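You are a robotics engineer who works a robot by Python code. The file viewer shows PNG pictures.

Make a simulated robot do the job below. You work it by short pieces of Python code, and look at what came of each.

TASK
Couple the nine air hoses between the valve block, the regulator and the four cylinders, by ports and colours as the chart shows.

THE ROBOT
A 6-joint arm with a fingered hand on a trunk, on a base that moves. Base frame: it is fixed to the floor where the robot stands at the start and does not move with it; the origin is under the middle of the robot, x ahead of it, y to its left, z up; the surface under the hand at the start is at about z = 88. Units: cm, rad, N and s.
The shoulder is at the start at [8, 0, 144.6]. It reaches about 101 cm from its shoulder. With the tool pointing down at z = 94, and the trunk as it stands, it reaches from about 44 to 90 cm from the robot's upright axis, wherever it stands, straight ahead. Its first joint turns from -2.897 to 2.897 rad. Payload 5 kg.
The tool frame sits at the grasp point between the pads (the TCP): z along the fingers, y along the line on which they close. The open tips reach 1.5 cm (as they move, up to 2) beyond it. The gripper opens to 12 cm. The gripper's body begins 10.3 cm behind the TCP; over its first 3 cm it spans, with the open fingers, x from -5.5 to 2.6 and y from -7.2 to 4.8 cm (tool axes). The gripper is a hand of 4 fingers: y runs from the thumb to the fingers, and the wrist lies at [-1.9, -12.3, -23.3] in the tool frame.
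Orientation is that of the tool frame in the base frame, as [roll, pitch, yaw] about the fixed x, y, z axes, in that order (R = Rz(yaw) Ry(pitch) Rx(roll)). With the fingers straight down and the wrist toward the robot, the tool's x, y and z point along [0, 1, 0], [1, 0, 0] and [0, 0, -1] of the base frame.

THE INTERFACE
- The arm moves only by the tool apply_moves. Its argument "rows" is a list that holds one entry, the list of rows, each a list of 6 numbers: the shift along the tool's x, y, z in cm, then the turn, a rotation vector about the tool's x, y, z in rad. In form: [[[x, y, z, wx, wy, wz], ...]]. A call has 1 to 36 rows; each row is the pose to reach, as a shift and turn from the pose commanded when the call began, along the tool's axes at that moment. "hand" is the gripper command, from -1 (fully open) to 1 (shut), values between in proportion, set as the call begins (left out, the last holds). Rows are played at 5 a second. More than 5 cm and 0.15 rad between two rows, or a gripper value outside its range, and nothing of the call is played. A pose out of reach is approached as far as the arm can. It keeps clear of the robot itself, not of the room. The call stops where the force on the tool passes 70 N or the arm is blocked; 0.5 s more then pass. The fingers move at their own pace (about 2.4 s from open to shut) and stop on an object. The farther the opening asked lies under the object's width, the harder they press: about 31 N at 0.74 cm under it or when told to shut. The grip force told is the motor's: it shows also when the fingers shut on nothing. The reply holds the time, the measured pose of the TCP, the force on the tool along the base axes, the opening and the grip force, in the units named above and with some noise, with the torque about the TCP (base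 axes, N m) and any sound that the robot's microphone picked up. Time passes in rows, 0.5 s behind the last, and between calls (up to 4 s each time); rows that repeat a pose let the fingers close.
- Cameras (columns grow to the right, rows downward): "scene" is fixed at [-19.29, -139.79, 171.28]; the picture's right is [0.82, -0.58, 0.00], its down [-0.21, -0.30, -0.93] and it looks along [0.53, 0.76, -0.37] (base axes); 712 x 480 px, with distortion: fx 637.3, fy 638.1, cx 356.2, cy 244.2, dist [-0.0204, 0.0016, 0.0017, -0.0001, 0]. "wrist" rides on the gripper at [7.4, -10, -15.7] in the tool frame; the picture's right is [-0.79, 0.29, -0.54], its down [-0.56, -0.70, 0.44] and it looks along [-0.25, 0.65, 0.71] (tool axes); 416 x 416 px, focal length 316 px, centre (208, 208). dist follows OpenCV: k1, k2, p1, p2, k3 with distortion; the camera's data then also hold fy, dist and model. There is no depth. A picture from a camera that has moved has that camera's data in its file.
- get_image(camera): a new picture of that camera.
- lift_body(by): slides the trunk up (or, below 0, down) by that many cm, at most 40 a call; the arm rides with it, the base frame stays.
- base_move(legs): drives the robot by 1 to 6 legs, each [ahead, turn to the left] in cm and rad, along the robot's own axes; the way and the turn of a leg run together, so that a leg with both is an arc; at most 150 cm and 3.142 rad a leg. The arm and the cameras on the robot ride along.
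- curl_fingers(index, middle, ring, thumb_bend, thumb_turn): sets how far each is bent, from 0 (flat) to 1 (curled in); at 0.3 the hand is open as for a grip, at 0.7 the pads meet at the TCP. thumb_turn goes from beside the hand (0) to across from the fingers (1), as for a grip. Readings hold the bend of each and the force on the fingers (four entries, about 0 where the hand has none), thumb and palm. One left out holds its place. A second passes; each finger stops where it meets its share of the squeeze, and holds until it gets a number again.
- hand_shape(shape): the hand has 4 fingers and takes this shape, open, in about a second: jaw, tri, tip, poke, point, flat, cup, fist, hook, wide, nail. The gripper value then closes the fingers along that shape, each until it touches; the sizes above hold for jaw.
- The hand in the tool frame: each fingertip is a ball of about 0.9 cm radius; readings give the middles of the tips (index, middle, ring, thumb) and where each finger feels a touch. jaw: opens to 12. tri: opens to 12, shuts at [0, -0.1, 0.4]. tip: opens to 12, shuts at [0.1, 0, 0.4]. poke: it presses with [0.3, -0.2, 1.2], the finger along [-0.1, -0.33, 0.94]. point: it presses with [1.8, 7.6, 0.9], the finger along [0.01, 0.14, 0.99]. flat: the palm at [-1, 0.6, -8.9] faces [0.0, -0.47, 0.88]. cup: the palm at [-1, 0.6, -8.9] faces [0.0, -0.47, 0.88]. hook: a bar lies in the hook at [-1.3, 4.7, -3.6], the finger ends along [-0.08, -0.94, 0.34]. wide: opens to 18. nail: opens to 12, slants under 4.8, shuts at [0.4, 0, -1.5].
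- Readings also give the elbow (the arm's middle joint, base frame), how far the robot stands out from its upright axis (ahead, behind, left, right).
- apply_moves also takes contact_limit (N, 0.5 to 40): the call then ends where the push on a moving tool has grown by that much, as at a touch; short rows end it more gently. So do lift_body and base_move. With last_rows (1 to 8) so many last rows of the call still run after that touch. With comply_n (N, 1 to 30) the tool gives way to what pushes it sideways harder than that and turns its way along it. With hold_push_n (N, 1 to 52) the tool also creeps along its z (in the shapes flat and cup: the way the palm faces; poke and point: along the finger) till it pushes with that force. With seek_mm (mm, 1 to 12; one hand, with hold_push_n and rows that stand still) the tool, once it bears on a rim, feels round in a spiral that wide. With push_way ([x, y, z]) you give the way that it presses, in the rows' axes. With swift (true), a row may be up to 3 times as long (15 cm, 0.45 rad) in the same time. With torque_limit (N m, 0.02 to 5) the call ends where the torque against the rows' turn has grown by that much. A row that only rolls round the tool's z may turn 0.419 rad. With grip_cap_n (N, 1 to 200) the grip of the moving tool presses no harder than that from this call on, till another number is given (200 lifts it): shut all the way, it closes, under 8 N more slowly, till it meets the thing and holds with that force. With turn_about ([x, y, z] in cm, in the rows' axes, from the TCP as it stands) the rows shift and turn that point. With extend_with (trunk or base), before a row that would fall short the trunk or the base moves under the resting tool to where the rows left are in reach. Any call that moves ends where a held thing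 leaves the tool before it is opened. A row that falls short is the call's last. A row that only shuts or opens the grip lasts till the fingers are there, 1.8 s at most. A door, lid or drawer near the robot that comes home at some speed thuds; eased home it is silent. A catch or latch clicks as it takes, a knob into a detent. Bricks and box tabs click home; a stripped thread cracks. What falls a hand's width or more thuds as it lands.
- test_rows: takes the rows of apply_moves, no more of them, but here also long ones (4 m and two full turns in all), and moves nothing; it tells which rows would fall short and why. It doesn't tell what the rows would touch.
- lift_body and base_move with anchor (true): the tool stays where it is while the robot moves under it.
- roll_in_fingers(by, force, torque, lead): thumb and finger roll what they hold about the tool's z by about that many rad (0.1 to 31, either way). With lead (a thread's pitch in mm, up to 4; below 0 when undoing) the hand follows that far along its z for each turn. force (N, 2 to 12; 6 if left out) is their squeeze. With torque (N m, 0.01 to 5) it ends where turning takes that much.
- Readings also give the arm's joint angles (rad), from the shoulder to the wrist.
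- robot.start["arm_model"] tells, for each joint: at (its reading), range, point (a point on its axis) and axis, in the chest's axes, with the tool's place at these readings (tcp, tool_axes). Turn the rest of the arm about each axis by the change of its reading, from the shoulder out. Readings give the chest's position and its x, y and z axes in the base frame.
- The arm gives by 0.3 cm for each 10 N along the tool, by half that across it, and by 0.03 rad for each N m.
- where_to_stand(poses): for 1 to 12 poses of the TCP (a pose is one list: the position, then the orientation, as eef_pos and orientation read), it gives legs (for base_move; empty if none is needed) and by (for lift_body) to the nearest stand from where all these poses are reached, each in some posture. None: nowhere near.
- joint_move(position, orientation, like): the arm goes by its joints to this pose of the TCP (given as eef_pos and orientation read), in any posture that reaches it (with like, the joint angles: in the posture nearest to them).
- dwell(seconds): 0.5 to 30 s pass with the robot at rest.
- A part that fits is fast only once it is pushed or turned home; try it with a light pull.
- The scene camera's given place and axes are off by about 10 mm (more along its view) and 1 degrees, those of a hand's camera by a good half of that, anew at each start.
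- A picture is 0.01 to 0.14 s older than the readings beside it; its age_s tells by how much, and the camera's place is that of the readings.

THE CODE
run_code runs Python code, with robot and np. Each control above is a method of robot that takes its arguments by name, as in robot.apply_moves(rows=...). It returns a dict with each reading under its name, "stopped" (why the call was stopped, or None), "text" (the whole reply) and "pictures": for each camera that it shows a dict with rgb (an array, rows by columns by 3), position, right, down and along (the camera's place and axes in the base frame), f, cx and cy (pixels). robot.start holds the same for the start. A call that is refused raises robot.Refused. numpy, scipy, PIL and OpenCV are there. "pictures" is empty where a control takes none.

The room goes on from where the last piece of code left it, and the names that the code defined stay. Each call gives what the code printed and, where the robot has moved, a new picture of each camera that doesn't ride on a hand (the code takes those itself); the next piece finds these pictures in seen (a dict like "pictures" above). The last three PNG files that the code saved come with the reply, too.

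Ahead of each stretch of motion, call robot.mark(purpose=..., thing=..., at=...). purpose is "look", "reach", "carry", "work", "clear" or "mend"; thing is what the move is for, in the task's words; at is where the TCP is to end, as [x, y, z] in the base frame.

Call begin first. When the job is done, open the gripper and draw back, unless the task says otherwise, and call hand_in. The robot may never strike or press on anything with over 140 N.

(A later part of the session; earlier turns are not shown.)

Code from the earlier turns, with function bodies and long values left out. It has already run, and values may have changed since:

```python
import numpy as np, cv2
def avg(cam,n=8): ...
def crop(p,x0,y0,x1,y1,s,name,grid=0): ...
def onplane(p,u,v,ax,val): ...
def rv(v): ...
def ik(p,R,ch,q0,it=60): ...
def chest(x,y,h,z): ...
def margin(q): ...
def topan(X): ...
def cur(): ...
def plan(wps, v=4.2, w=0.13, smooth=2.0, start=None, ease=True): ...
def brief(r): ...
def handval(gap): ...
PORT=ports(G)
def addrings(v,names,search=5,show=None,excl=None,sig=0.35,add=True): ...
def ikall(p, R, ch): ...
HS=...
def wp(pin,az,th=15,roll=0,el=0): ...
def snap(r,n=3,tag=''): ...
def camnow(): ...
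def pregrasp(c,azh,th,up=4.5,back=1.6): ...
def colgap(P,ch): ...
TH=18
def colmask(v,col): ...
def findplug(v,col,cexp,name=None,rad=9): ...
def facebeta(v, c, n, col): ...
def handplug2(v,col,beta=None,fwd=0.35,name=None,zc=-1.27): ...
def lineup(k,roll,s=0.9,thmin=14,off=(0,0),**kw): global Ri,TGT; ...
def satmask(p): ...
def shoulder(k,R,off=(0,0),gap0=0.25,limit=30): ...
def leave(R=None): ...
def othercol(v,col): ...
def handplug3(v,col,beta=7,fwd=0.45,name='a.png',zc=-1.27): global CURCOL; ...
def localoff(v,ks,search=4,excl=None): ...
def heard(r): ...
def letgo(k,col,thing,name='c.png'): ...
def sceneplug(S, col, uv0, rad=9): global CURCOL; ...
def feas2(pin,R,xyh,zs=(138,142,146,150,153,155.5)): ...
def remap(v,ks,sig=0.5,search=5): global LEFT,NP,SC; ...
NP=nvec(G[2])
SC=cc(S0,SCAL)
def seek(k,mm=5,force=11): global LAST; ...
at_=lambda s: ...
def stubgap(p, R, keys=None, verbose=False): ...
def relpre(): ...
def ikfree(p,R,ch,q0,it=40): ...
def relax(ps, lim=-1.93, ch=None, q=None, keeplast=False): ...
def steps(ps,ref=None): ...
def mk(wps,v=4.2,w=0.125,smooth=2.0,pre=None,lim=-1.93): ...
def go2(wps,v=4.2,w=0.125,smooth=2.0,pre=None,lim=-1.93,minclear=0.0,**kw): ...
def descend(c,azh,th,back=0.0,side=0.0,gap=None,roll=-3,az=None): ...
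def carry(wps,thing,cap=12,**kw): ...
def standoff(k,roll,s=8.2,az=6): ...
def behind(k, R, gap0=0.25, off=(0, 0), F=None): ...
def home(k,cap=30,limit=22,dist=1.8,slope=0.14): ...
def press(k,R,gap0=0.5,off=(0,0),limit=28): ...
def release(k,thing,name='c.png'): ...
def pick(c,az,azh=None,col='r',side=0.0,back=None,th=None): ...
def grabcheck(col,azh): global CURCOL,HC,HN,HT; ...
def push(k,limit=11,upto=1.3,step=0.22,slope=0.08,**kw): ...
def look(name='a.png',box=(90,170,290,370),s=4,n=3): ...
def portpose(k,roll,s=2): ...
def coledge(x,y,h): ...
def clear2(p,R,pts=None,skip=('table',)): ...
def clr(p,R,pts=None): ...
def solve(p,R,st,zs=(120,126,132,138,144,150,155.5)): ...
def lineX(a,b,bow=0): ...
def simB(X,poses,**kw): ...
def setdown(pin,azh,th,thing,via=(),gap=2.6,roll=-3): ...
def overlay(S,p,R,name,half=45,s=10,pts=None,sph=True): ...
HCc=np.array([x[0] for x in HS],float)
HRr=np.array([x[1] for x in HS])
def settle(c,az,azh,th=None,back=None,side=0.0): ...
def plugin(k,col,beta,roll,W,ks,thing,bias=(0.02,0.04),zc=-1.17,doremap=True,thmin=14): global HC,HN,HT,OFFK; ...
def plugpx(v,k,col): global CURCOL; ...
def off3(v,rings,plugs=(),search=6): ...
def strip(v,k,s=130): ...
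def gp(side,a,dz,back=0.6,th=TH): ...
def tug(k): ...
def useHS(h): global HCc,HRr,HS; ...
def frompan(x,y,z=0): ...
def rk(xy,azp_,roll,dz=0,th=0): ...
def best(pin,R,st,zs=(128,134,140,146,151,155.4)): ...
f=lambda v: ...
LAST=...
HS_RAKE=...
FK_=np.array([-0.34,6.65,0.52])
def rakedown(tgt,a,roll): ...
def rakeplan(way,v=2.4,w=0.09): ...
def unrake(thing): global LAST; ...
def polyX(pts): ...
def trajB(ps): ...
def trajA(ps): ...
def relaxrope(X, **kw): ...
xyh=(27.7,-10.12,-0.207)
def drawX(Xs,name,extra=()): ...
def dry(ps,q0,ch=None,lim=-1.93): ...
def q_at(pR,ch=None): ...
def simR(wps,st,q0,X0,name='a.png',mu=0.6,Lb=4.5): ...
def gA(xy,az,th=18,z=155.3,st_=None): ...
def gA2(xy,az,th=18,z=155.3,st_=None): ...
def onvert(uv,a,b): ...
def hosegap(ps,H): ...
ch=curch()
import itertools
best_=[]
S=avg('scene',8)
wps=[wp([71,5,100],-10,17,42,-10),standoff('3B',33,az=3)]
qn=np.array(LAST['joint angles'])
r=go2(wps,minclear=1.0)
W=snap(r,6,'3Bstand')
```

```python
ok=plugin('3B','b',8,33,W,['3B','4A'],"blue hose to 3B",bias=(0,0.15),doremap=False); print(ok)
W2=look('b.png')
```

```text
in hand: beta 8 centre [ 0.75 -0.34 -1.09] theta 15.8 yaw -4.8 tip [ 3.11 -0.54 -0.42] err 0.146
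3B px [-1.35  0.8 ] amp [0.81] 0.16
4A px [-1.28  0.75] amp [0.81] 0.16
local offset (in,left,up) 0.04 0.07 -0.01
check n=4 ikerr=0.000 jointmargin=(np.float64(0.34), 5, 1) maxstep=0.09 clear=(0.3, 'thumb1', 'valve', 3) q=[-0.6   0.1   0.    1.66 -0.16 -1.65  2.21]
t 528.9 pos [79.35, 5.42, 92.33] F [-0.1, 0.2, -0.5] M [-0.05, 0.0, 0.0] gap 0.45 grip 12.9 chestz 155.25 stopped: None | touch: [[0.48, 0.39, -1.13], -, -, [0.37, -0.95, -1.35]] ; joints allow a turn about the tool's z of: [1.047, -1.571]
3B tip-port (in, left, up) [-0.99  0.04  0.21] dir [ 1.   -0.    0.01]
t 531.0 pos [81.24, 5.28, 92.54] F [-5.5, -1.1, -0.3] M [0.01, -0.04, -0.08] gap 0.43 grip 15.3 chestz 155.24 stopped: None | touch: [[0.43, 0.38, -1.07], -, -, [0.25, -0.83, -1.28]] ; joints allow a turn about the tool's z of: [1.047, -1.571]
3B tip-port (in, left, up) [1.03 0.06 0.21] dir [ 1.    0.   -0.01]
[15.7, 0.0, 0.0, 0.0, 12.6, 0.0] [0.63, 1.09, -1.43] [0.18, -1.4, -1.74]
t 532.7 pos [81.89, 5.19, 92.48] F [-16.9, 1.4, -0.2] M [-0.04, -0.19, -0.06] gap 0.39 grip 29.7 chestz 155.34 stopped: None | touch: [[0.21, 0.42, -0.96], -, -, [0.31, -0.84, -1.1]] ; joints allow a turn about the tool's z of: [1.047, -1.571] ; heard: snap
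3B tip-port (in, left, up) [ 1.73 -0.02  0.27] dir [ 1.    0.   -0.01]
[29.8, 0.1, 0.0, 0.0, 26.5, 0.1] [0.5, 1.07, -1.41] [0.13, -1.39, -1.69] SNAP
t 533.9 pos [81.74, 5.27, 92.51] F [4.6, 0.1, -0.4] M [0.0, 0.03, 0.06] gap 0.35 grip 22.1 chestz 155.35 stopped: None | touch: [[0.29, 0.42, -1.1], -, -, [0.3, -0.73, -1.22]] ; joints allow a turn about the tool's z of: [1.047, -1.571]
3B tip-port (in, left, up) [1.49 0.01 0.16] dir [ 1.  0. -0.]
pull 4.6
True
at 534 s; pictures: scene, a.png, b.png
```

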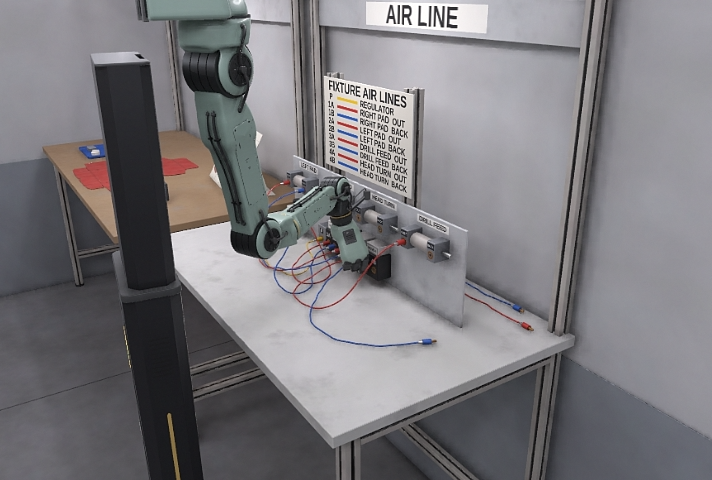

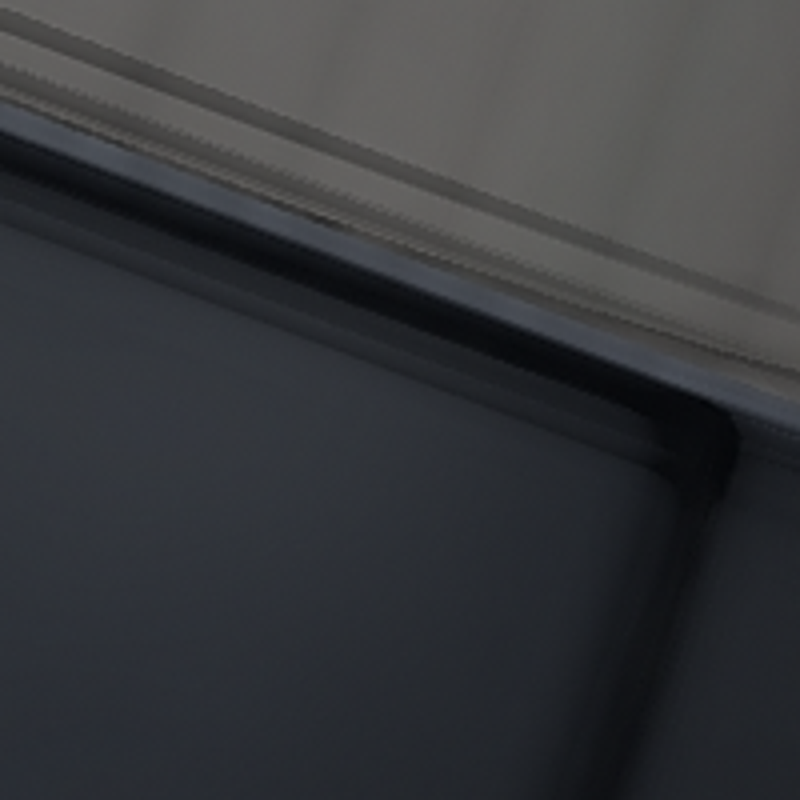

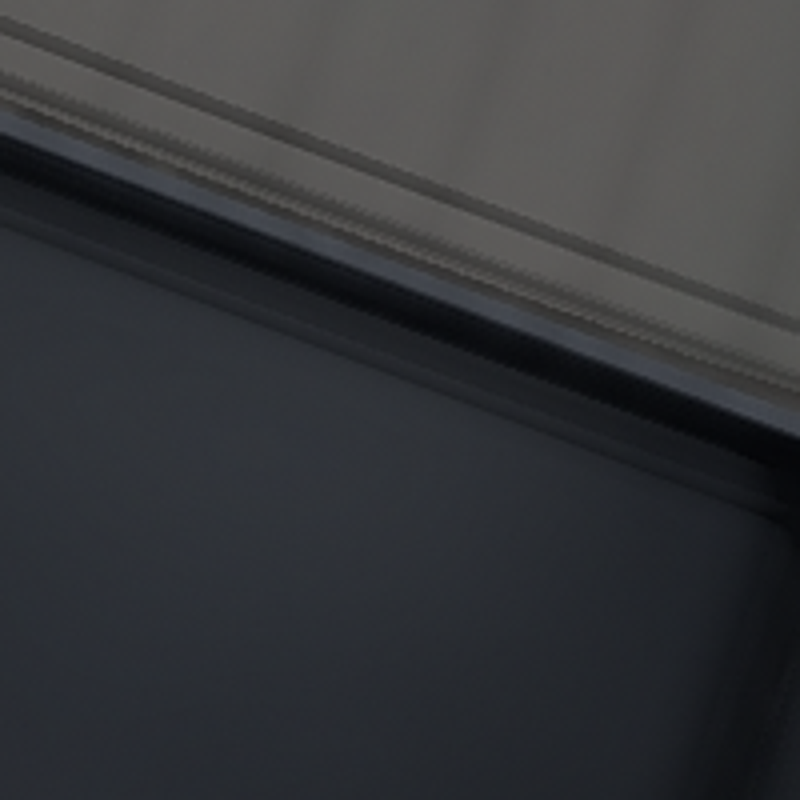

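```python
Wd=release('3B',"blue hose to 3B")
S=avg('scene',6); cf,azf=sceneplug(S,'b',(428,341.5))
print([(round(a),gA2(cf,a)) for a in(azf-8,azf,azf+8)])
def ony(uv,y): return onplane(SC,*uv,1,y)
RED=np.array([ony((390,246),-17.1),ony((375,257),-16.6),ony((360,276),-15.2),ony((345,295),-12.6),ony((332,304),-9.5),onplane(SC,316,308,2,88.4)]); print(RED.round(1))
def hosegap(ps,H,plug=False):
    Hd=np.vstack([np.linspace(a,b,6) for a,b in zip(H[:-1],H[1:])]); o=[]
    Cc=HCc; rr=HRr; nm=[x[2] for x in HS]
    if plug: Cc=np.vstack([HCc,[[1.5,-0.4,-0.8],[3.0,-0.5,-0.35]]]); rr=np.r_[HRr,0.7,0.3]; nm=nm+['sleeve','nipple']
    pp=[]
    for (a,A),(b,B) in zip(ps[:-1],ps[1:]): pp+=[(a,A),((a+b)/2,A)]
    for i,(p,R) in enumerate(pp+[ps[-1]]):
        C=p+Cc@R.T; D=np.linalg.norm(C[:,None]-Hd[None],axis=2)-rr[:,None]-0.2; j=np.unravel_index(D.argmin(),D.shape); o.append((round(float(D.min()),1),i/2,nm[j[0]]))
    return min(o)
pg=pregrasp(cf,azf,TH,4.5,1.5); qn=np.array(LAST['joint angles'])
wps=[wp([73,3,103],-3,16,28),wp([72,-10,111],-12,16,10),wp([71,-25,109],-20,16,0),wp([70,-35,100],azf,18,-3),pg]
ps,q=dry(plan(wps),qn); print(hosegap(ps,RED),min(stubgap(*x)[0] for x in ps[1:]))
```

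```text
lean max 0.0 last 0.0
t 535.4 pos [78.71, 3.86, 94.74] F [-0.9, -0.4, -0.5] M [0.04, 0.0, -0.01] gap 2.83 grip 0.0 chestz 155.21 stopped: None | joints allow a turn about the tool's z of: [0.873, -1.222]
scene plug [ 73.65 -37.15] az -29 cost 3.8
[(-37, (0.34, -2.1, (-0.1, 'DFo', 'hose', 'wrist'))), (-29, (0.45, -1.5, (0.6, 'DFo', 'hose', 'wrist'))), (-21, (0.56, -0.1, (1.9, 'DFo', 'hose', 'wrist')))]
[[ 77.6 -17.1 106.7]
 [ 73.1 -16.6 104.6]
 [ 69.2 -15.2  99.7]
 [ 66.1 -12.6  94. ]
 [ 63.9  -9.5  90.7]
 [ 61.4  -5.1  88.4]]
lean max 0.26 last 0.0
n 16 err 0.0 margin 0.09 colgap 10.1 clr 0.8 elbow z 114.3 q3max 2.36 steps [4.1  0.11]
(3.9, 15.0, 'wrist') (3.4, 'DFo', 'hose', 'wrist')
at 535 s; pictures: scene, c.png
```

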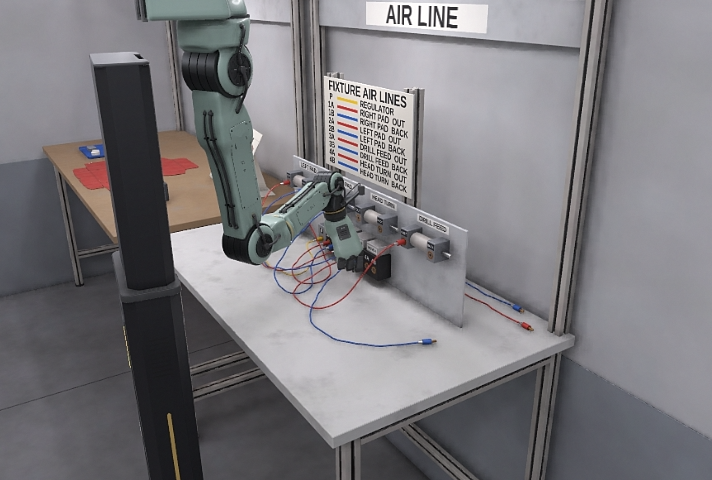

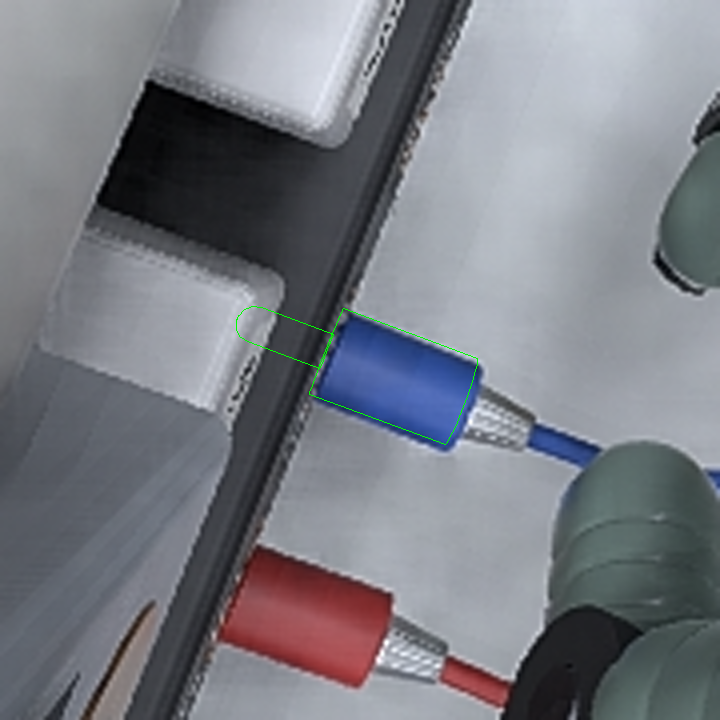

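```python
for th in(18,23,27,31):
    print(th,[(a,gA2(cf,a,th), ) for a in(-29,-25,-21)])
    for roll in (5,15,25):
        p,R=wp(PORT['DFb']-1.5*NP,-2.6,th,roll); print('   port',roll,solve(p,R,xyh,zs=(155.3,)),stubgap(p,R)[0])
print([(h[2],np.round(h[0],1).tolist(),h[1]) for h in HS if h[2] in('cam','wrist')])
```

```text
18 [(-29, (0.45, -1.5, (0.6, 'DFo', 'hose', 'wrist'))), (-25, (0.51, -0.8, (1.2, 'DFo', 'hose', 'wrist'))), (-21, (0.56, -0.1, (1.9, 'DFo', 'hose', 'wrist')))]
   port 5 (1.4, 0.3, (1.4, 'thumb1', 'barrel'), 155.3, array([-0.04,  0.03,  0.  ,  2.06, -0.53, -1.71,  1.39])) (5.6, 'DFo', 'plug', 'thumb1')
   port 15 (1.4, 0.24, (1.4, 'thumb1', 'barrel'), 155.3, array([ 0.06,  0.06,  0.  ,  2.07, -0.33, -1.77,  1.36])) (5.9, 'DFo', 'plug', 'thumb1')
   port 25 (1.4, 0.17, (1.4, 'thumb1', 'barrel'), 155.3, array([ 0.16,  0.09,  0.  ,  2.05, -0.14, -1.83,  1.35])) (6.4, 'DFo', 'plug', 'thumb1')
23 [(-29, (0.53, -0.1, (0.3, 'DFo', 'hose', 'wrist'))), (-25, (0.5, 0.6, (0.9, 'DFo', 'hose', 'wrist'))), (-21, (0.43, 1.3, (1.7, 'DFo', 'hose', 'wrist')))]
   port 5 (1.4, 0.39, (1.4, 'thumb1', 'barrel'), 155.3, array([-0.04, -0.02,  0.  ,  2.09, -0.52, -1.62,  1.45])) (5.6, 'DFo', 'plug', 'thumb2')
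   port 15 (1.4, 0.32, (1.4, 'thumb1', 'barrel'), 155.3, array([ 0.07,  0.01,  0.  ,  2.1 , -0.32, -1.68,  1.42])) (5.9, 'DFo', 'plug', 'thumb1')
   port 25 (1.4, 0.26, (1.4, 'thumb1', 'barrel'), 155.3, array([ 0.17,  0.05,  0.  ,  2.09, -0.12, -1.75,  1.4 ])) (6.3, 'DFo', 'plug', 'thumb1')
27 [(-29, (0.48, 0.9, (-0.1, 'DFo', 'hose', 'wrist'))), (-25, (0.4, 1.7, (0.8, 'DFo', 'hose', 'wrist'))), (-21, (0.33, 2.5, (1.9, 'DFo', 'hose', 'wrist')))]
   port 5 (1.4, 0.46, (1.4, 'thumb1', 'barrel'), 155.3, array([-0.03, -0.06,  0.  ,  2.11, -0.51, -1.54,  1.5 ])) (5.5, 'DFo', 'plug', 'thumb2')
   port 15 (1.4, 0.4, (1.4, 'thumb1', 'barrel'), 155.3, array([ 0.07, -0.03,  0.  ,  2.12, -0.31, -1.61,  1.47])) (5.9, 'DFo', 'plug', 'thumb1')
   port 25 (1.4, 0.33, (1.4, 'thumb1', 'barrel'), 155.3, array([ 0.17,  0.01,  0.  ,  2.11, -0.11, -1.68,  1.45])) (6.3, 'DFo', 'plug', 'thumb1')
31 [(-29, (0.39, 2.1, (-0.1, 'DFo', 'hose', 'wrist'))), (-25, (0.31, 2.9, (1.1, 'DFo', 'hose', 'wrist'))), (-21, (0.24, 3.7, (2.3, 'DFo', 'hose', 'wrist')))]
   port 5 (1.5, 0.45, (1.5, 'thumb1', 'barrel'), 155.3, array([-0.03, -0.1 ,  0.  ,  2.12, -0.51, -1.46,  1.56])) (5.5, 'DFo', 'plug', 'thumb2')
   port 15 (1.5, 0.43, (1.5, 'thumb1', 'barrel'), 155.3, array([ 0.07, -0.07,  0.  ,  2.14, -0.3 , -1.53,  1.51])) (5.9, 'DFo', 'plug', 'thumb1')
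   port 25 (1.5, 0.41, (1.5, 'thumb1', 'barrel'), 155.3, array([ 0.17, -0.03,  0.  ,  2.13, -0.11, -1.6 ,  1.49])) (6.3, 'DFo', 'plug', 'thumb1')
[('cam', [7.7, -11.1, -17.2], 2.1), ('wrist', [-1.9, -12.3, -23.3], 5.0)]
at 535 s; pictures: none, as the robot has not moved
```

```python
pg=pregrasp(cf,-23,26,4.5,1.5); qn=np.array(LAST['joint angles'])
wps=[wp([73,3,103],-3,16,28),wp([72.5,-10,111],-12,18,10),wp([72,-25,109],-20,22,0),wp([70.5,-34,100],-23,26,-3),pg]
ps,q=dry(plan(wps),qn); g=hosegap(ps,RED); print(g,min(stubgap(*x)[0] for x in ps[1:]))
assert g[0]>2
robot.mark(purpose="reach",thing="blue hose from 3B",at=list(pg[0]))
r=go2(wps,hand=handval(2.6),minclear=0.5)
W=snap(r,4,'b3far'); CURCOL='b'; c,az=findplug(W,'b',cf,'a.png')
```

```text
lean max 0.23 last 0.0
n 16 err 0.0 margin 0.09 colgap 9.6 clr 4.7 elbow z 114.3 q3max 2.34 steps [4.06 0.11]
(3.8, 8.5, 'thumb1') (3.6, 'DFo', 'hose', 'thumb1')
lean max 0.23 last 0.0
check n=16 ikerr=0.000 jointmargin=(np.float64(0.09), 5, 8) maxstep=0.14 clear=(4.0, 'thumb1', 'table', 15) q=[ 0.04 -0.18  0.    1.76 -0.78 -1.33  1.97]
stub (3.6, 'DFo', 'hose', 'thumb1')
t 539.0 pos [70.8, -35.77, 91.58] F [0.4, -0.1, -0.3] M [0.01, 0.0, -0.01] gap 2.82 grip 0.0 chestz 155.22 stopped: None | joints allow a turn about the tool's z of: [1.571, -0.349]
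plug [ 73.91 -36.89  88.77] az -28.0 err 0.082
at 539 s; pictures: scene, a.png
```

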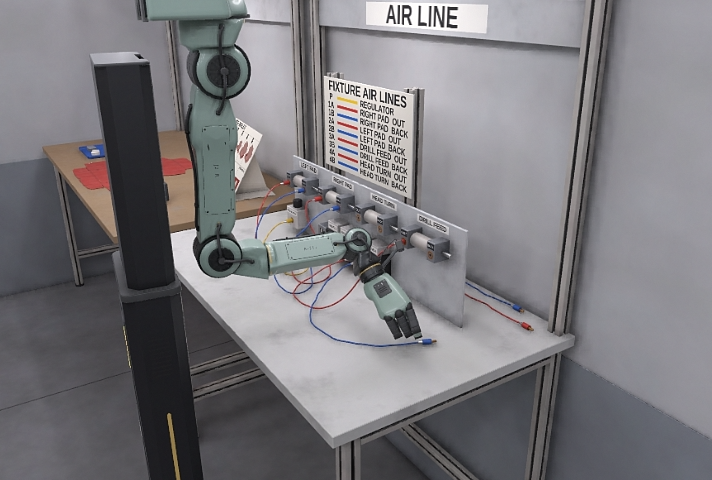

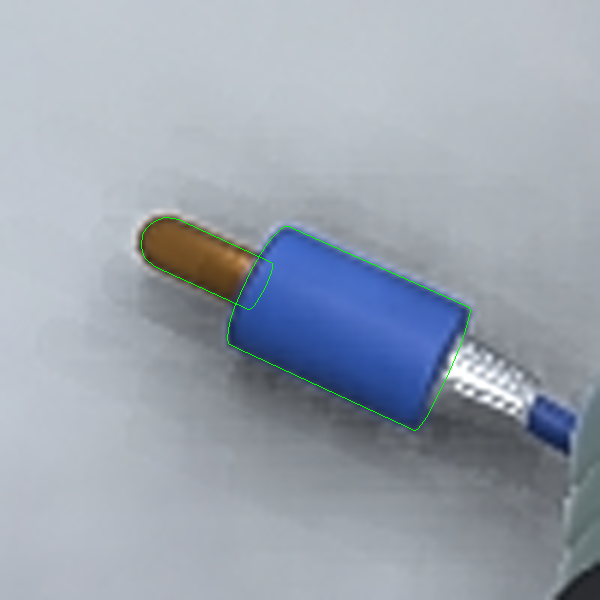

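```python
print(clear2(*wp([c[0]-0.4,c[1]+0.2,89],-23,26,-3)))
robot.mark(purpose="reach",thing="blue hose from 3B",at=[c[0],c[1],87.6])
r=pick(c,az,azh=-23.5,col='b',th=26)
ok=False
if r['stopped'] and max(r['finger forces'])<6 and camnow()[0][2]<88.2:
    ok=grabcheck('b',-24)
print(ok)
```

```text
(2.1, 'cam', 'DFb')
lean max 0.0 last 0.0
check n=10 ikerr=0.000 jointmargin=(np.float64(0.7), 5, 0) maxstep=0.06 clear=(-0.6, 'thumb1', 'table', 9) q=[ 0.05 -0.09  0.    1.53 -0.81 -1.24  2.07]
t 542.2 pos [73.71, -36.66, 87.62] F [1.0, 0.0, -0.6] M [0.0, 0.01, 0.0] gap 2.82 grip 0.0 chestz 155.21 stopped: stopped in row 8: the force on the tool changed by as much as was asked; the commanded pose now lies on the row's line, as far along as the tool got | touch: [-, -, -, [-0.29, -2.63, -0.7]] ; joints allow a turn about the tool's z of: [1.396, -1.047] ; stopped in row 8: the force on the tool changed by as much as was asked; the commanded pose now lies on the row's line, as far along as the tool got
tips [ 72.45 -38.81  89.24] [ 74.21 -34.48  89.1 ] want [ 73.48 -36.67  88.98]
t 544.7 pos [73.86, -36.71, 87.52] F [-1.2, -0.5, 3.4] M [0.03, 0.0, -0.03] gap 0.78 grip 5.1 chestz 155.21 stopped: None | mean force: [-0.14, 0.36, 3.89] ; touch: [[0.4, 0.56, -1.23], -, -, [0.13, -1.02, -1.37]] ; joints allow a turn about the tool's z of: [1.396, -1.047]
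[[0.5, 1.07, -1.5], [-1.1, -0.44, -6.73], [-3.32, -0.62, -7.69], [0.34, -1.62, -1.68]] [4.3, 0.0, 0.0, 0.0, 4.7, 0.0]
in hand: beta 3 centre [ 0.67 -0.3  -1.1 ] theta 20.7 yaw -2.8 tip [ 2.96 -0.42 -0.23] err 0.132
plug [ 73.97 -36.6   88.77] az -23.7 err 0.141
table fit in tool [ 0.68 -0.27 -1.04] [0.9  0.01 0.44]
True
at 545 s; pictures: scene, c.png
```

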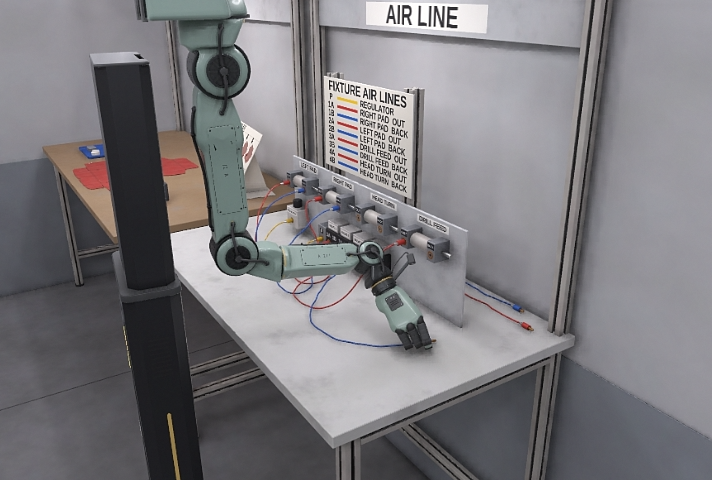

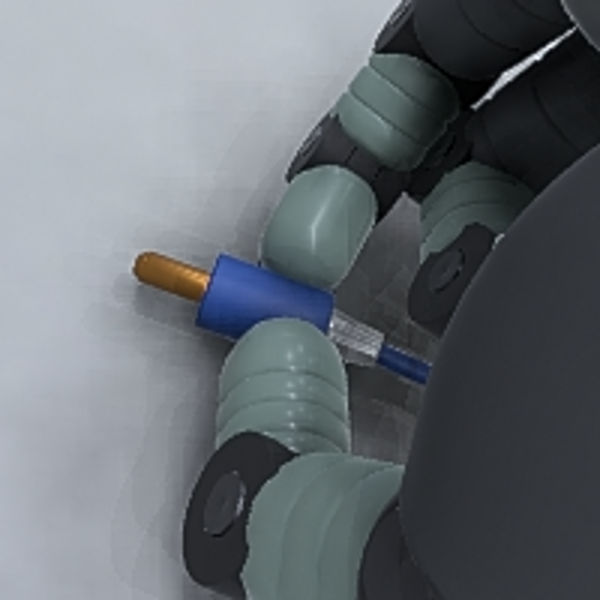

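```python
so=wp(PORT['DFb']-8.2*NP+[0,0,1.2],3,22,12)
wps=[wp([72.5,-34,100],-14,24,2),so]
p,R=cur(); ps,q=dry(plan([(p+[0,0,3.5],R)]+wps),np.array(LAST['joint angles'])); print(hosegap(ps,RED,True))
r=carry(wps,"blue hose to DRILL FEED BACK")
W=snap(r,6,'DFbstand'); CURCOL='b'; handplug3(W,'b',2,zc=-1.17)
addrings(W,['DFb'],show='b.png',add=False)
```

```text
lean max 0.0 last 0.0
n 7 err 0.0 margin 0.27 colgap 10.1 clr 1.8 elbow z 114.3 q3max 2.29 steps [3.95 0.12]
(2.2, 0.0, 'wrist')
lean max 0.0 last 0.0
check n=8 ikerr=0.000 jointmargin=(np.float64(0.27), 3, 7) maxstep=0.17 clear=(0.6, 'thumb1', 'table', 0) q=[ 0.13 -0.14  0.    2.29 -0.3  -1.67  1.25]
stub (2.4, 'DFo', 'hose', 'wrist')
t 546.8 pos [73.39, -28.14, 106.72] F [0.2, -1.0, 0.4] M [0.0, 0.01, 0.0] gap 0.54 grip 6.0 chestz 155.21 stopped: None | touch: [[0.4, 0.56, -1.23], -, -, [0.21, -0.92, -1.36]] ; joints allow a turn about the tool's z of: [0.349, -0.524]
in hand: beta 2 centre [ 0.73 -0.42 -1.04] theta 21.8 yaw -3.3 tip [ 3.01 -0.57 -0.13] err 0.145
DFb [ 88.42 217.37] d [ 2.22 -1.25] amp [0.94] e 0.079 1.0
at 547 s; pictures: scene, a.png, b.png
```

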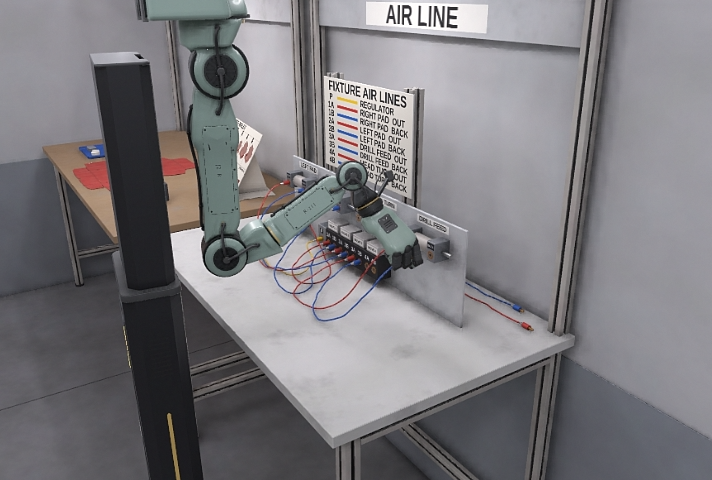

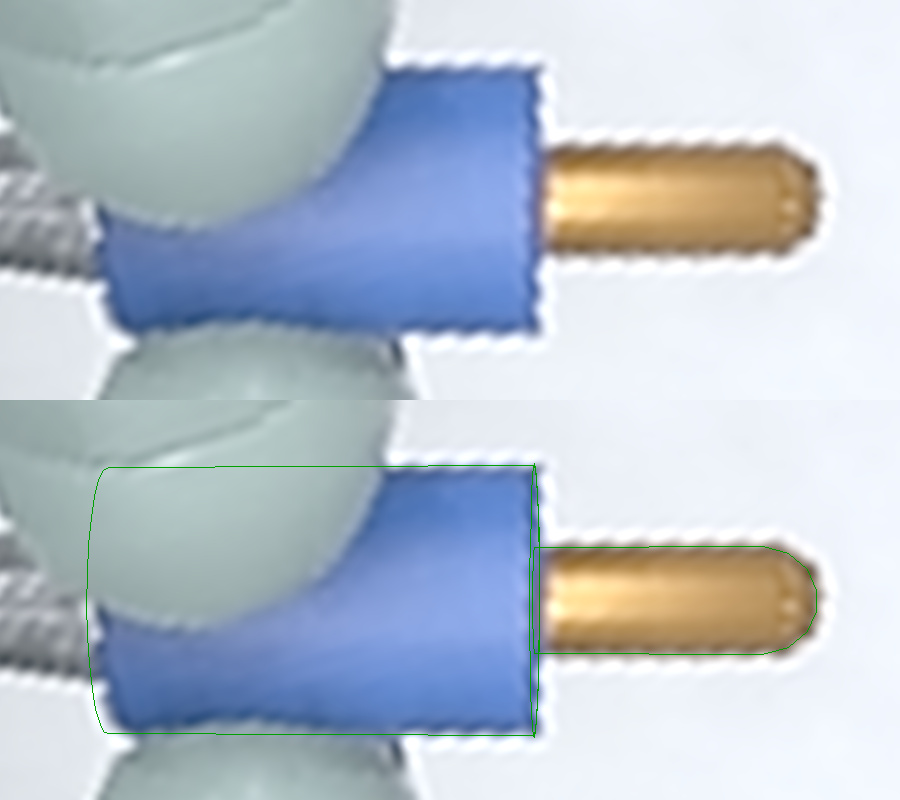

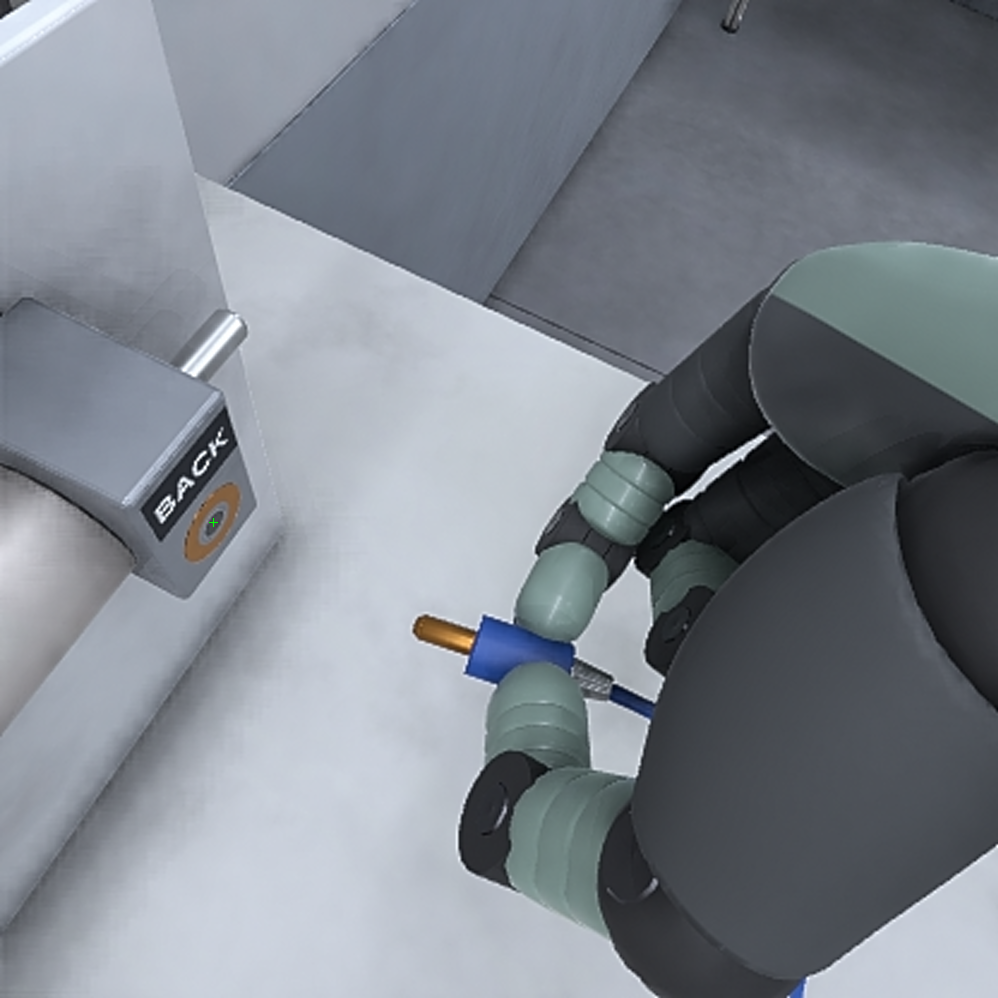

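```python
ok=plugin('DFb','b',0,12,W,['DFb'],"blue hose to DRILL FEED BACK",bias=(0,0.15),doremap=False); print(ok)
W2=look('b.png')
```

```text
in hand: beta 0 centre [ 0.73 -0.42 -1.03] theta 23.6 yaw -2.3 tip [ 2.98 -0.52 -0.05] err 0.141
DFb px [ 2.22 -1.25] amp [0.94] 0.08
local offset (in,left,up) -0.08 -0.11 0.05
check n=4 ikerr=0.000 jointmargin=(np.float64(0.31), 3, 0) maxstep=0.12 clear=(1.1, 'thumb1', 'barrel', 3) q=[ 0.03  0.02  0.    2.1  -0.4  -1.69  1.46]
t 547.9 pos [78.24, -28.21, 105.92] F [-0.5, 0.7, -0.5] M [0.0, -0.02, -0.03] gap 0.53 grip 5.7 chestz 155.22 stopped: None | touch: [[0.43, 0.37, -1.2], -, -, [0.24, -0.89, -1.39]] ; joints allow a turn about the tool's z of: [0.349, -3.142]
DFb tip-port (in, left, up) [-0.9   0.03  0.2 ] dir [ 1.  0. -0.]
t 550.0 pos [79.74, -28.37, 106.14] F [-7.0, 2.0, 0.8] M [-0.03, -0.09, 0.05] gap 0.54 grip 15.1 chestz 155.29 stopped: None | touch: [[0.25, 0.4, -1.01], -, -, [0.4, -0.89, -1.08]] ; joints allow a turn about the tool's z of: [0.349, -3.142]
DFb tip-port (in, left, up) [ 0.88 -0.14  0.33] dir [ 1.  0. -0.]
[12.4, 0.0, 0.0, 0.1, 13.3, 0.1] [0.61, 0.95, -1.39] [0.22, -1.61, -1.67]
t 552.0 pos [80.73, -28.19, 106.28] F [-20.7, 4.8, -0.7] M [-0.03, -0.13, -0.06] gap 0.37 grip 30.3 chestz 155.26 stopped: None | touch: [[0.37, 0.38, -0.93], -, -, [0.22, -0.8, -1.11]] ; joints allow a turn about the tool's z of: [0.349, -3.142] ; heard: snap
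DFb tip-port (in, left, up) [1.79 0.12 0.5 ] dir [ 1.   -0.   -0.01]
[28.4, 0.1, 0.1, 0.0, 28.0, 0.0] [0.45, 0.95, -1.44] [0.01, -1.55, -1.65] SNAP
t 553.2 pos [80.24, -28.14, 106.17] F [4.3, -1.2, -1.5] M [0.03, 0.07, -0.05] gap 0.29 grip 22.4 chestz 155.29 stopped: None | touch: [[0.4, 0.34, -0.91], -, -, [0.34, -0.84, -1.02]] ; joints allow a turn about the tool's z of: [0.349, -3.142]
DFb tip-port (in, left, up) [1.24 0.15 0.56] dir [ 1.    0.   -0.01]
pull 4.3
True
at 553 s; pictures: scene, a.png, b.png
```

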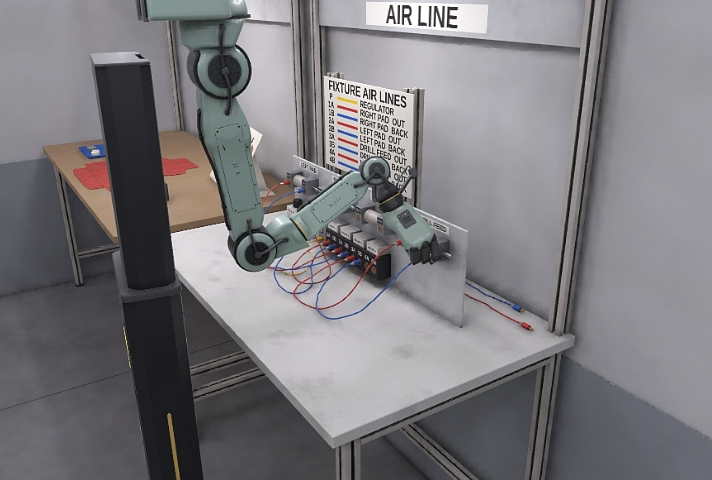

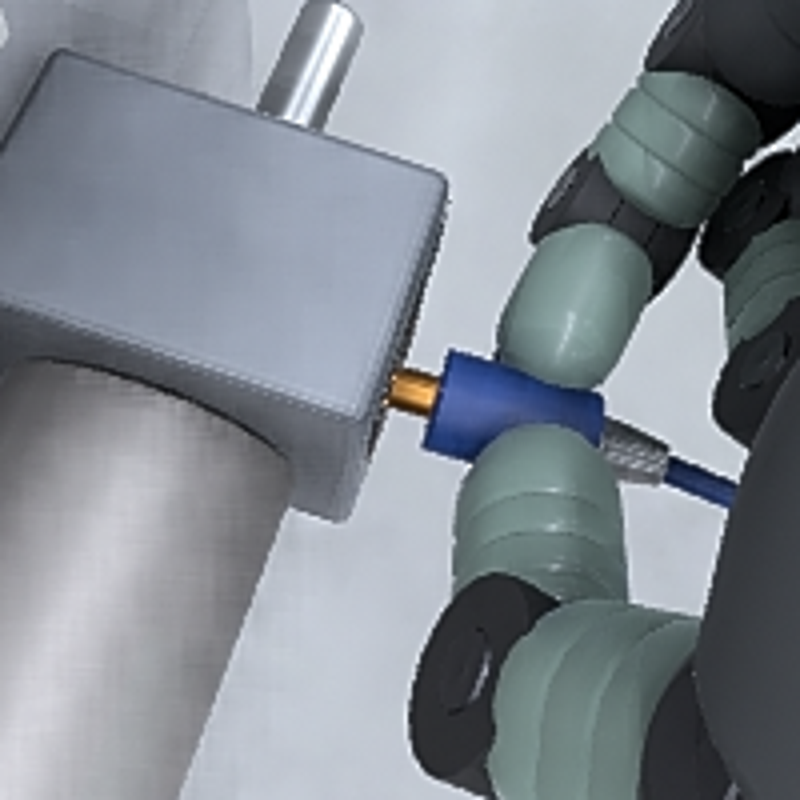

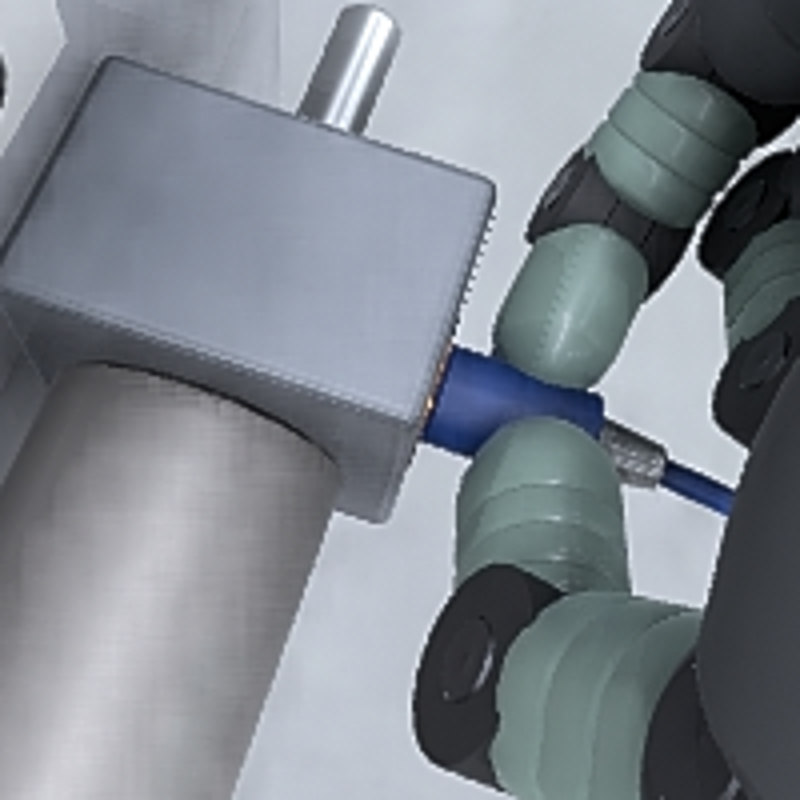

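```python
Wd=release('DFb',"blue hose to DRILL FEED BACK")
S=avg('scene',8); cr,azr=sceneplug(S,'r',(526,326)); cb,azb=sceneplug(S,'b',(516.5,308)); print(topan(cr),topan(cb))
print(FK_,[(h[2],np.round(h[0],1).tolist(),h[1]) for h in HS_RAKE])
crop(S,450,270,570,350,8,'a.png',grid=10)
```

```text
lean max 0.0 last 0.0
t 554.9 pos [77.11, -28.64, 108.82] F [-0.1, 0.1, 0.3] M [-0.03, 0.01, -0.01] gap 2.71 grip 0.1 chestz 155.22 stopped: None | joints allow a turn about the tool's z of: [0.349, -2.967]
scene plug [ 99.21 -46.34] az -94 cost 2.9
scene plug [104.99 -38.07] az -92 cost 3.5
[[ 18.37 -50.78  88.77]] [[ 23.78 -42.26  88.77]]
[-0.34  6.65  0.52] [('cam', [7.7, -11.1, -17.2], 2.1), ('strut', [4.0, -10.0, -18.5], 1.3), ('wrist', [-1.9, -12.3, -23.3], 5.0), ('hbase', [-1.6, -7.5, -17.0], 4.0), ('palm', [-1.5, -2.0, -12.5], 4.2), ('palm2', [-1.5, 2.0, -10.0], 3.8), ('ringk', [-3.5, 3.0, -3.9], 1.1), ('ringd', [-3.5, 0.5, -4.3], 1.05), ('ring0', [-3.7, 4.0, -7.0], 1.3), ('thumb0', [0.7, -4.0, -8.5], 2.2), ('thumb2', [0.7, -2.0, -3.8], 1.3), ('thumbk', [0.8, 0.5, -1.7], 1.05), ('indexP', [0.9, 7.3, -3.5], 1.15), ('midP', [-1.4, 7.3, -3.5], 1.15), ('indexT', [0.7, 6.4, 0.5], 0.9), ('midT', [-1.4, 6.9, 0.6], 0.9)]
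at 555 s; pictures: scene, c.png, a.png
```

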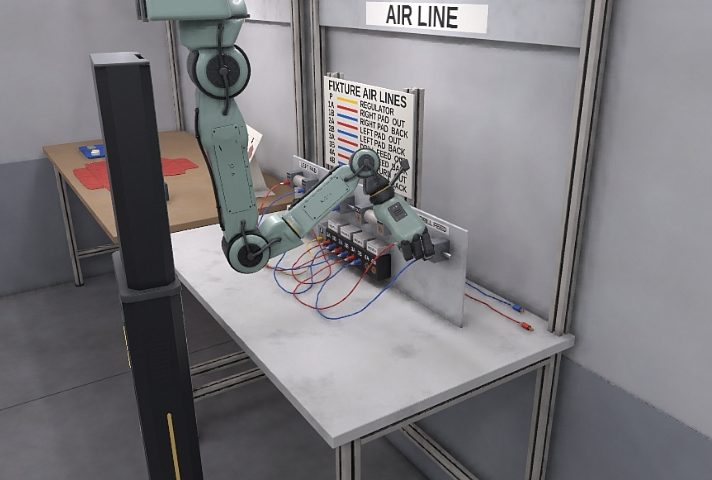

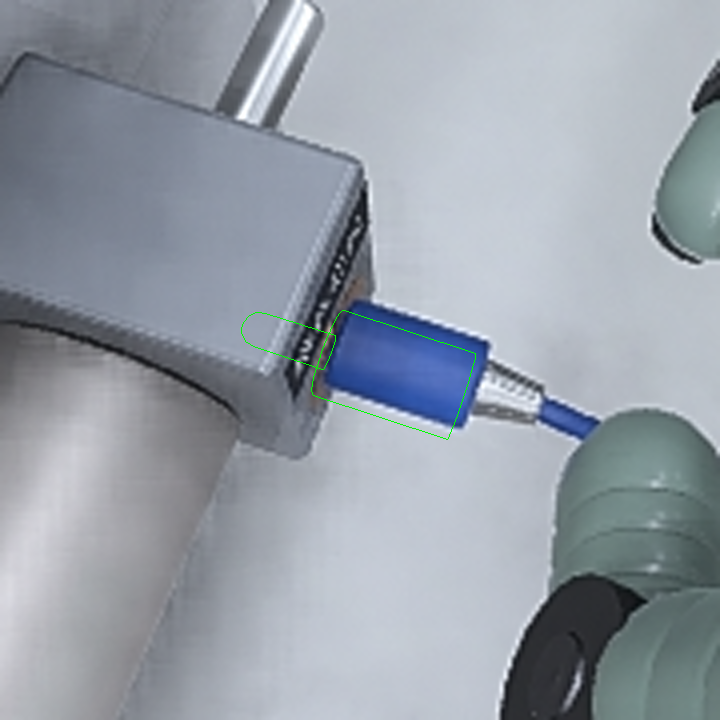

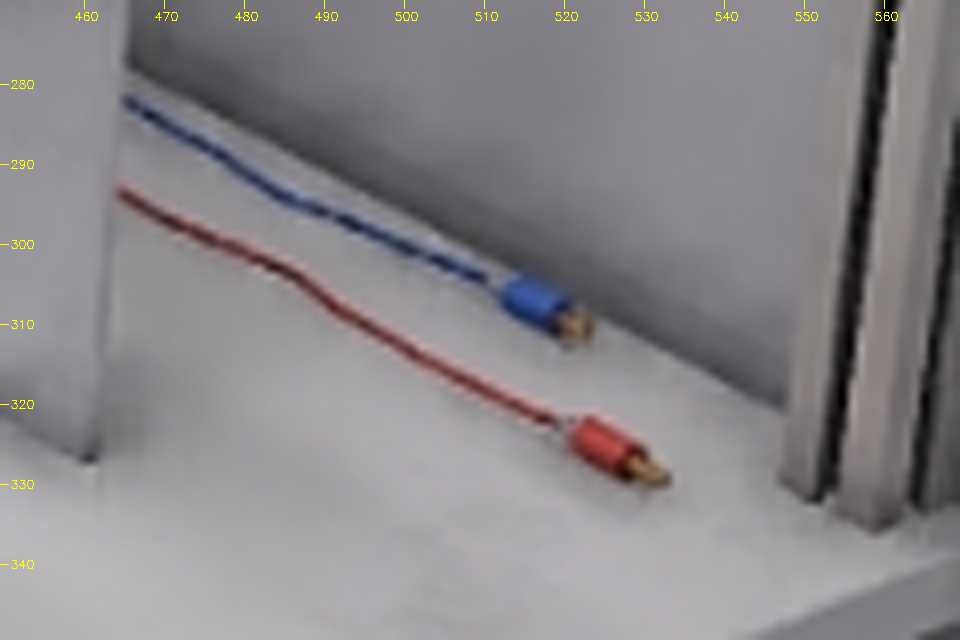

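```python
useHS(HS_RAKE)
def sv(pR,z):
    ch=chest(*xyh,z); b=None
    for m,q,P in ikall(*pR,ch):
        if q[5]>0: continue
        b=(round(float(m),2),round(float(q[3]),2),clr(*pR,P),round(float(P[2][2]),1))
    return b
for nm,xy in(('r4',frompan(18.9,-47.5)),('b4',frompan(24.3,-39))):
    for a in(35,42,50,58,66):
        print(nm,a,[(roll,sv(rk(xy,a,roll),135)) for roll in(-16,-8,0)])
for xy,a in((frompan(-4,-51.5),24),(frompan(-12,-50.5),15),(frompan(-19,-49.5),10)):
    print(xy.round(1),[(z,sv(rk(xy,a,-11),z)) for z in(135,138)])
```

```text
r4 35 [(-16, (0.52, 0.88, (4.3, 'ring0', 'post'), 108.1)), (-8, (0.47, 0.95, (3.7, 'ring0', 'post'), 108.6)), (0, (0.41, 0.97, (3.2, 'ring0', 'post'), 109.6))]
r4 42 [(-16, (0.5, 0.6, (3.6, 'ring0', 'post'), 112.8)), (-8, (0.46, 0.73, (3.1, 'ring0', 'post'), 112.3)), (0, (0.41, 0.79, (2.8, 'ring0', 'post'), 112.6))]
r4 50 [(-16, None), (-8, None), (0, (0.43, 0.47, (2.4, 'palm2', 'post'), 118.3))]
r4 58 [(-16, None), (-8, None), (0, None)]
r4 66 [(-16, None), (-8, None), (0, None)]
b4 35 [(-16, (0.61, 0.97, (1.4, 'midT', 'wall'), 106.8)), (-8, (0.55, 1.0, (1.3, 'midP', 'wall'), 107.8)), (0, (0.49, 0.99, (0.2, 'cam', 'panel'), 109.2))]
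b4 42 [(-16, (0.58, 0.73, (1.4, 'midT', 'wall'), 110.6)), (-8, (0.53, 0.8, (1.2, 'midP', 'wall'), 111.0)), (0, (0.49, 0.82, (0.8, 'midP', 'wall'), 112.0))]
b4 50 [(-16, None), (-8, (0.37, 0.41, (1.2, 'midP', 'wall'), 117.8)), (0, (0.5, 0.53, (0.8, 'midP', 'wall'), 117.1))]
b4 58 [(-16, None), (-8, None), (0, None)]
b4 66 [(-16, None), (-8, None), (0, None)]
[ 76.8 -46.1   0. ] [(135, (0.16, 1.66, (12.3, 'indexP', 'panel'), 97.9)), (138, (0.21, 1.6, (12.3, 'indexP', 'panel'), 100.6))]
[ 68.9 -44.7   0. ] [(135, (0.11, 1.92, (18.2, 'indexP', 'panel'), 95.5)), (138, (0.17, 1.85, (18.2, 'indexP', 'panel'), 98.2))]
[ 61.9 -43.4   0. ] [(135, (0.04, 2.05, (24.3, 'indexP', 'panel'), 94.6)), (138, (0.09, 1.99, (24.3, 'indexP', 'panel'), 97.4))]
at 555 s; pictures: none, as the robot has not moved
```

```python
stg=rk((84,-48),36,-10,6+18.2)
robot.mark(purpose="reach",thing="red hose for 4A, behind the panel",at=list(stg[0]-[0,0,18.2]))
p,R=cur(); wps=[(p+[-2.5,-7,5],rv([0,0,0.3])@R),stg]
ps,q=dry(plan(wps),np.array(LAST['joint angles']))
ch2=chest(*xyh,137); print(sv(rk((84,-48),36,-10,6),137))
```

```text
lean max 0.0 last 0.0
n 20 err 0.0 margin 0.12 colgap 15.2 clr 4.1 elbow z 114.4 q3max 2.31 steps [3.41 0.13]
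(0.12, 1.34, (10.2, 'indexP', 'panel'), 106.0)
at 555 s; pictures: none, as the robot has not moved
```

```python
r=robot.curl_fingers(index=.3,middle=.3,ring=1,thumb_bend=.9,thumb_turn=1); LAST=r; brief(r)
r=go2(wps,minclear=2)
print(r['fingertips'])
r=robot.lift_body(by=137-r['chest position'][2]); LAST=r; brief(r)
W=look('a.png',box=(0,0,416,416),s=2.4,n=6)
```

```text
t 556.2 pos [77.1, -28.64, 108.82] F [-0.1, 0.2, -0.6] M [0.01, 0.02, 0.03] gap 0.48 grip 0.1 chestz 155.22 stopped: None | mean force: [0.31, -0.01, -0.22]
lean max 0.0 last 0.0
check n=20 ikerr=0.000 jointmargin=(np.float64(0.12), 5, 19) maxstep=0.22 clear=(4.1, 'thumbk', 'DFb', 0) q=[ 0.82  0.62  0.    1.34  0.87 -1.89 -1.34]
stub (4.0, 'DFb', 'plug', 'thumbk')
t 560.7 pos [78.52, -51.6, 112.62] F [0.1, 0.0, -0.4] M [0.01, 0.0, 0.0] gap 2.74 grip 0.0 chestz 155.22 stopped: None | joints allow a turn about the tool's z of: [2.618, -0.175]
[[0.69, 6.39, 0.49], [-1.32, 6.89, 0.55], [-3.3, -1.11, -7.43], [0.89, 2.96, -2.12]]
t 563.1 pos [78.56, -51.71, 94.26] F [1.3, -0.1, -1.3] M [-0.03, -0.04, 0.02] gap 2.74 grip 0.1 chestz 137.02 stopped: None |
at 563 s; pictures: scene, a.png
```

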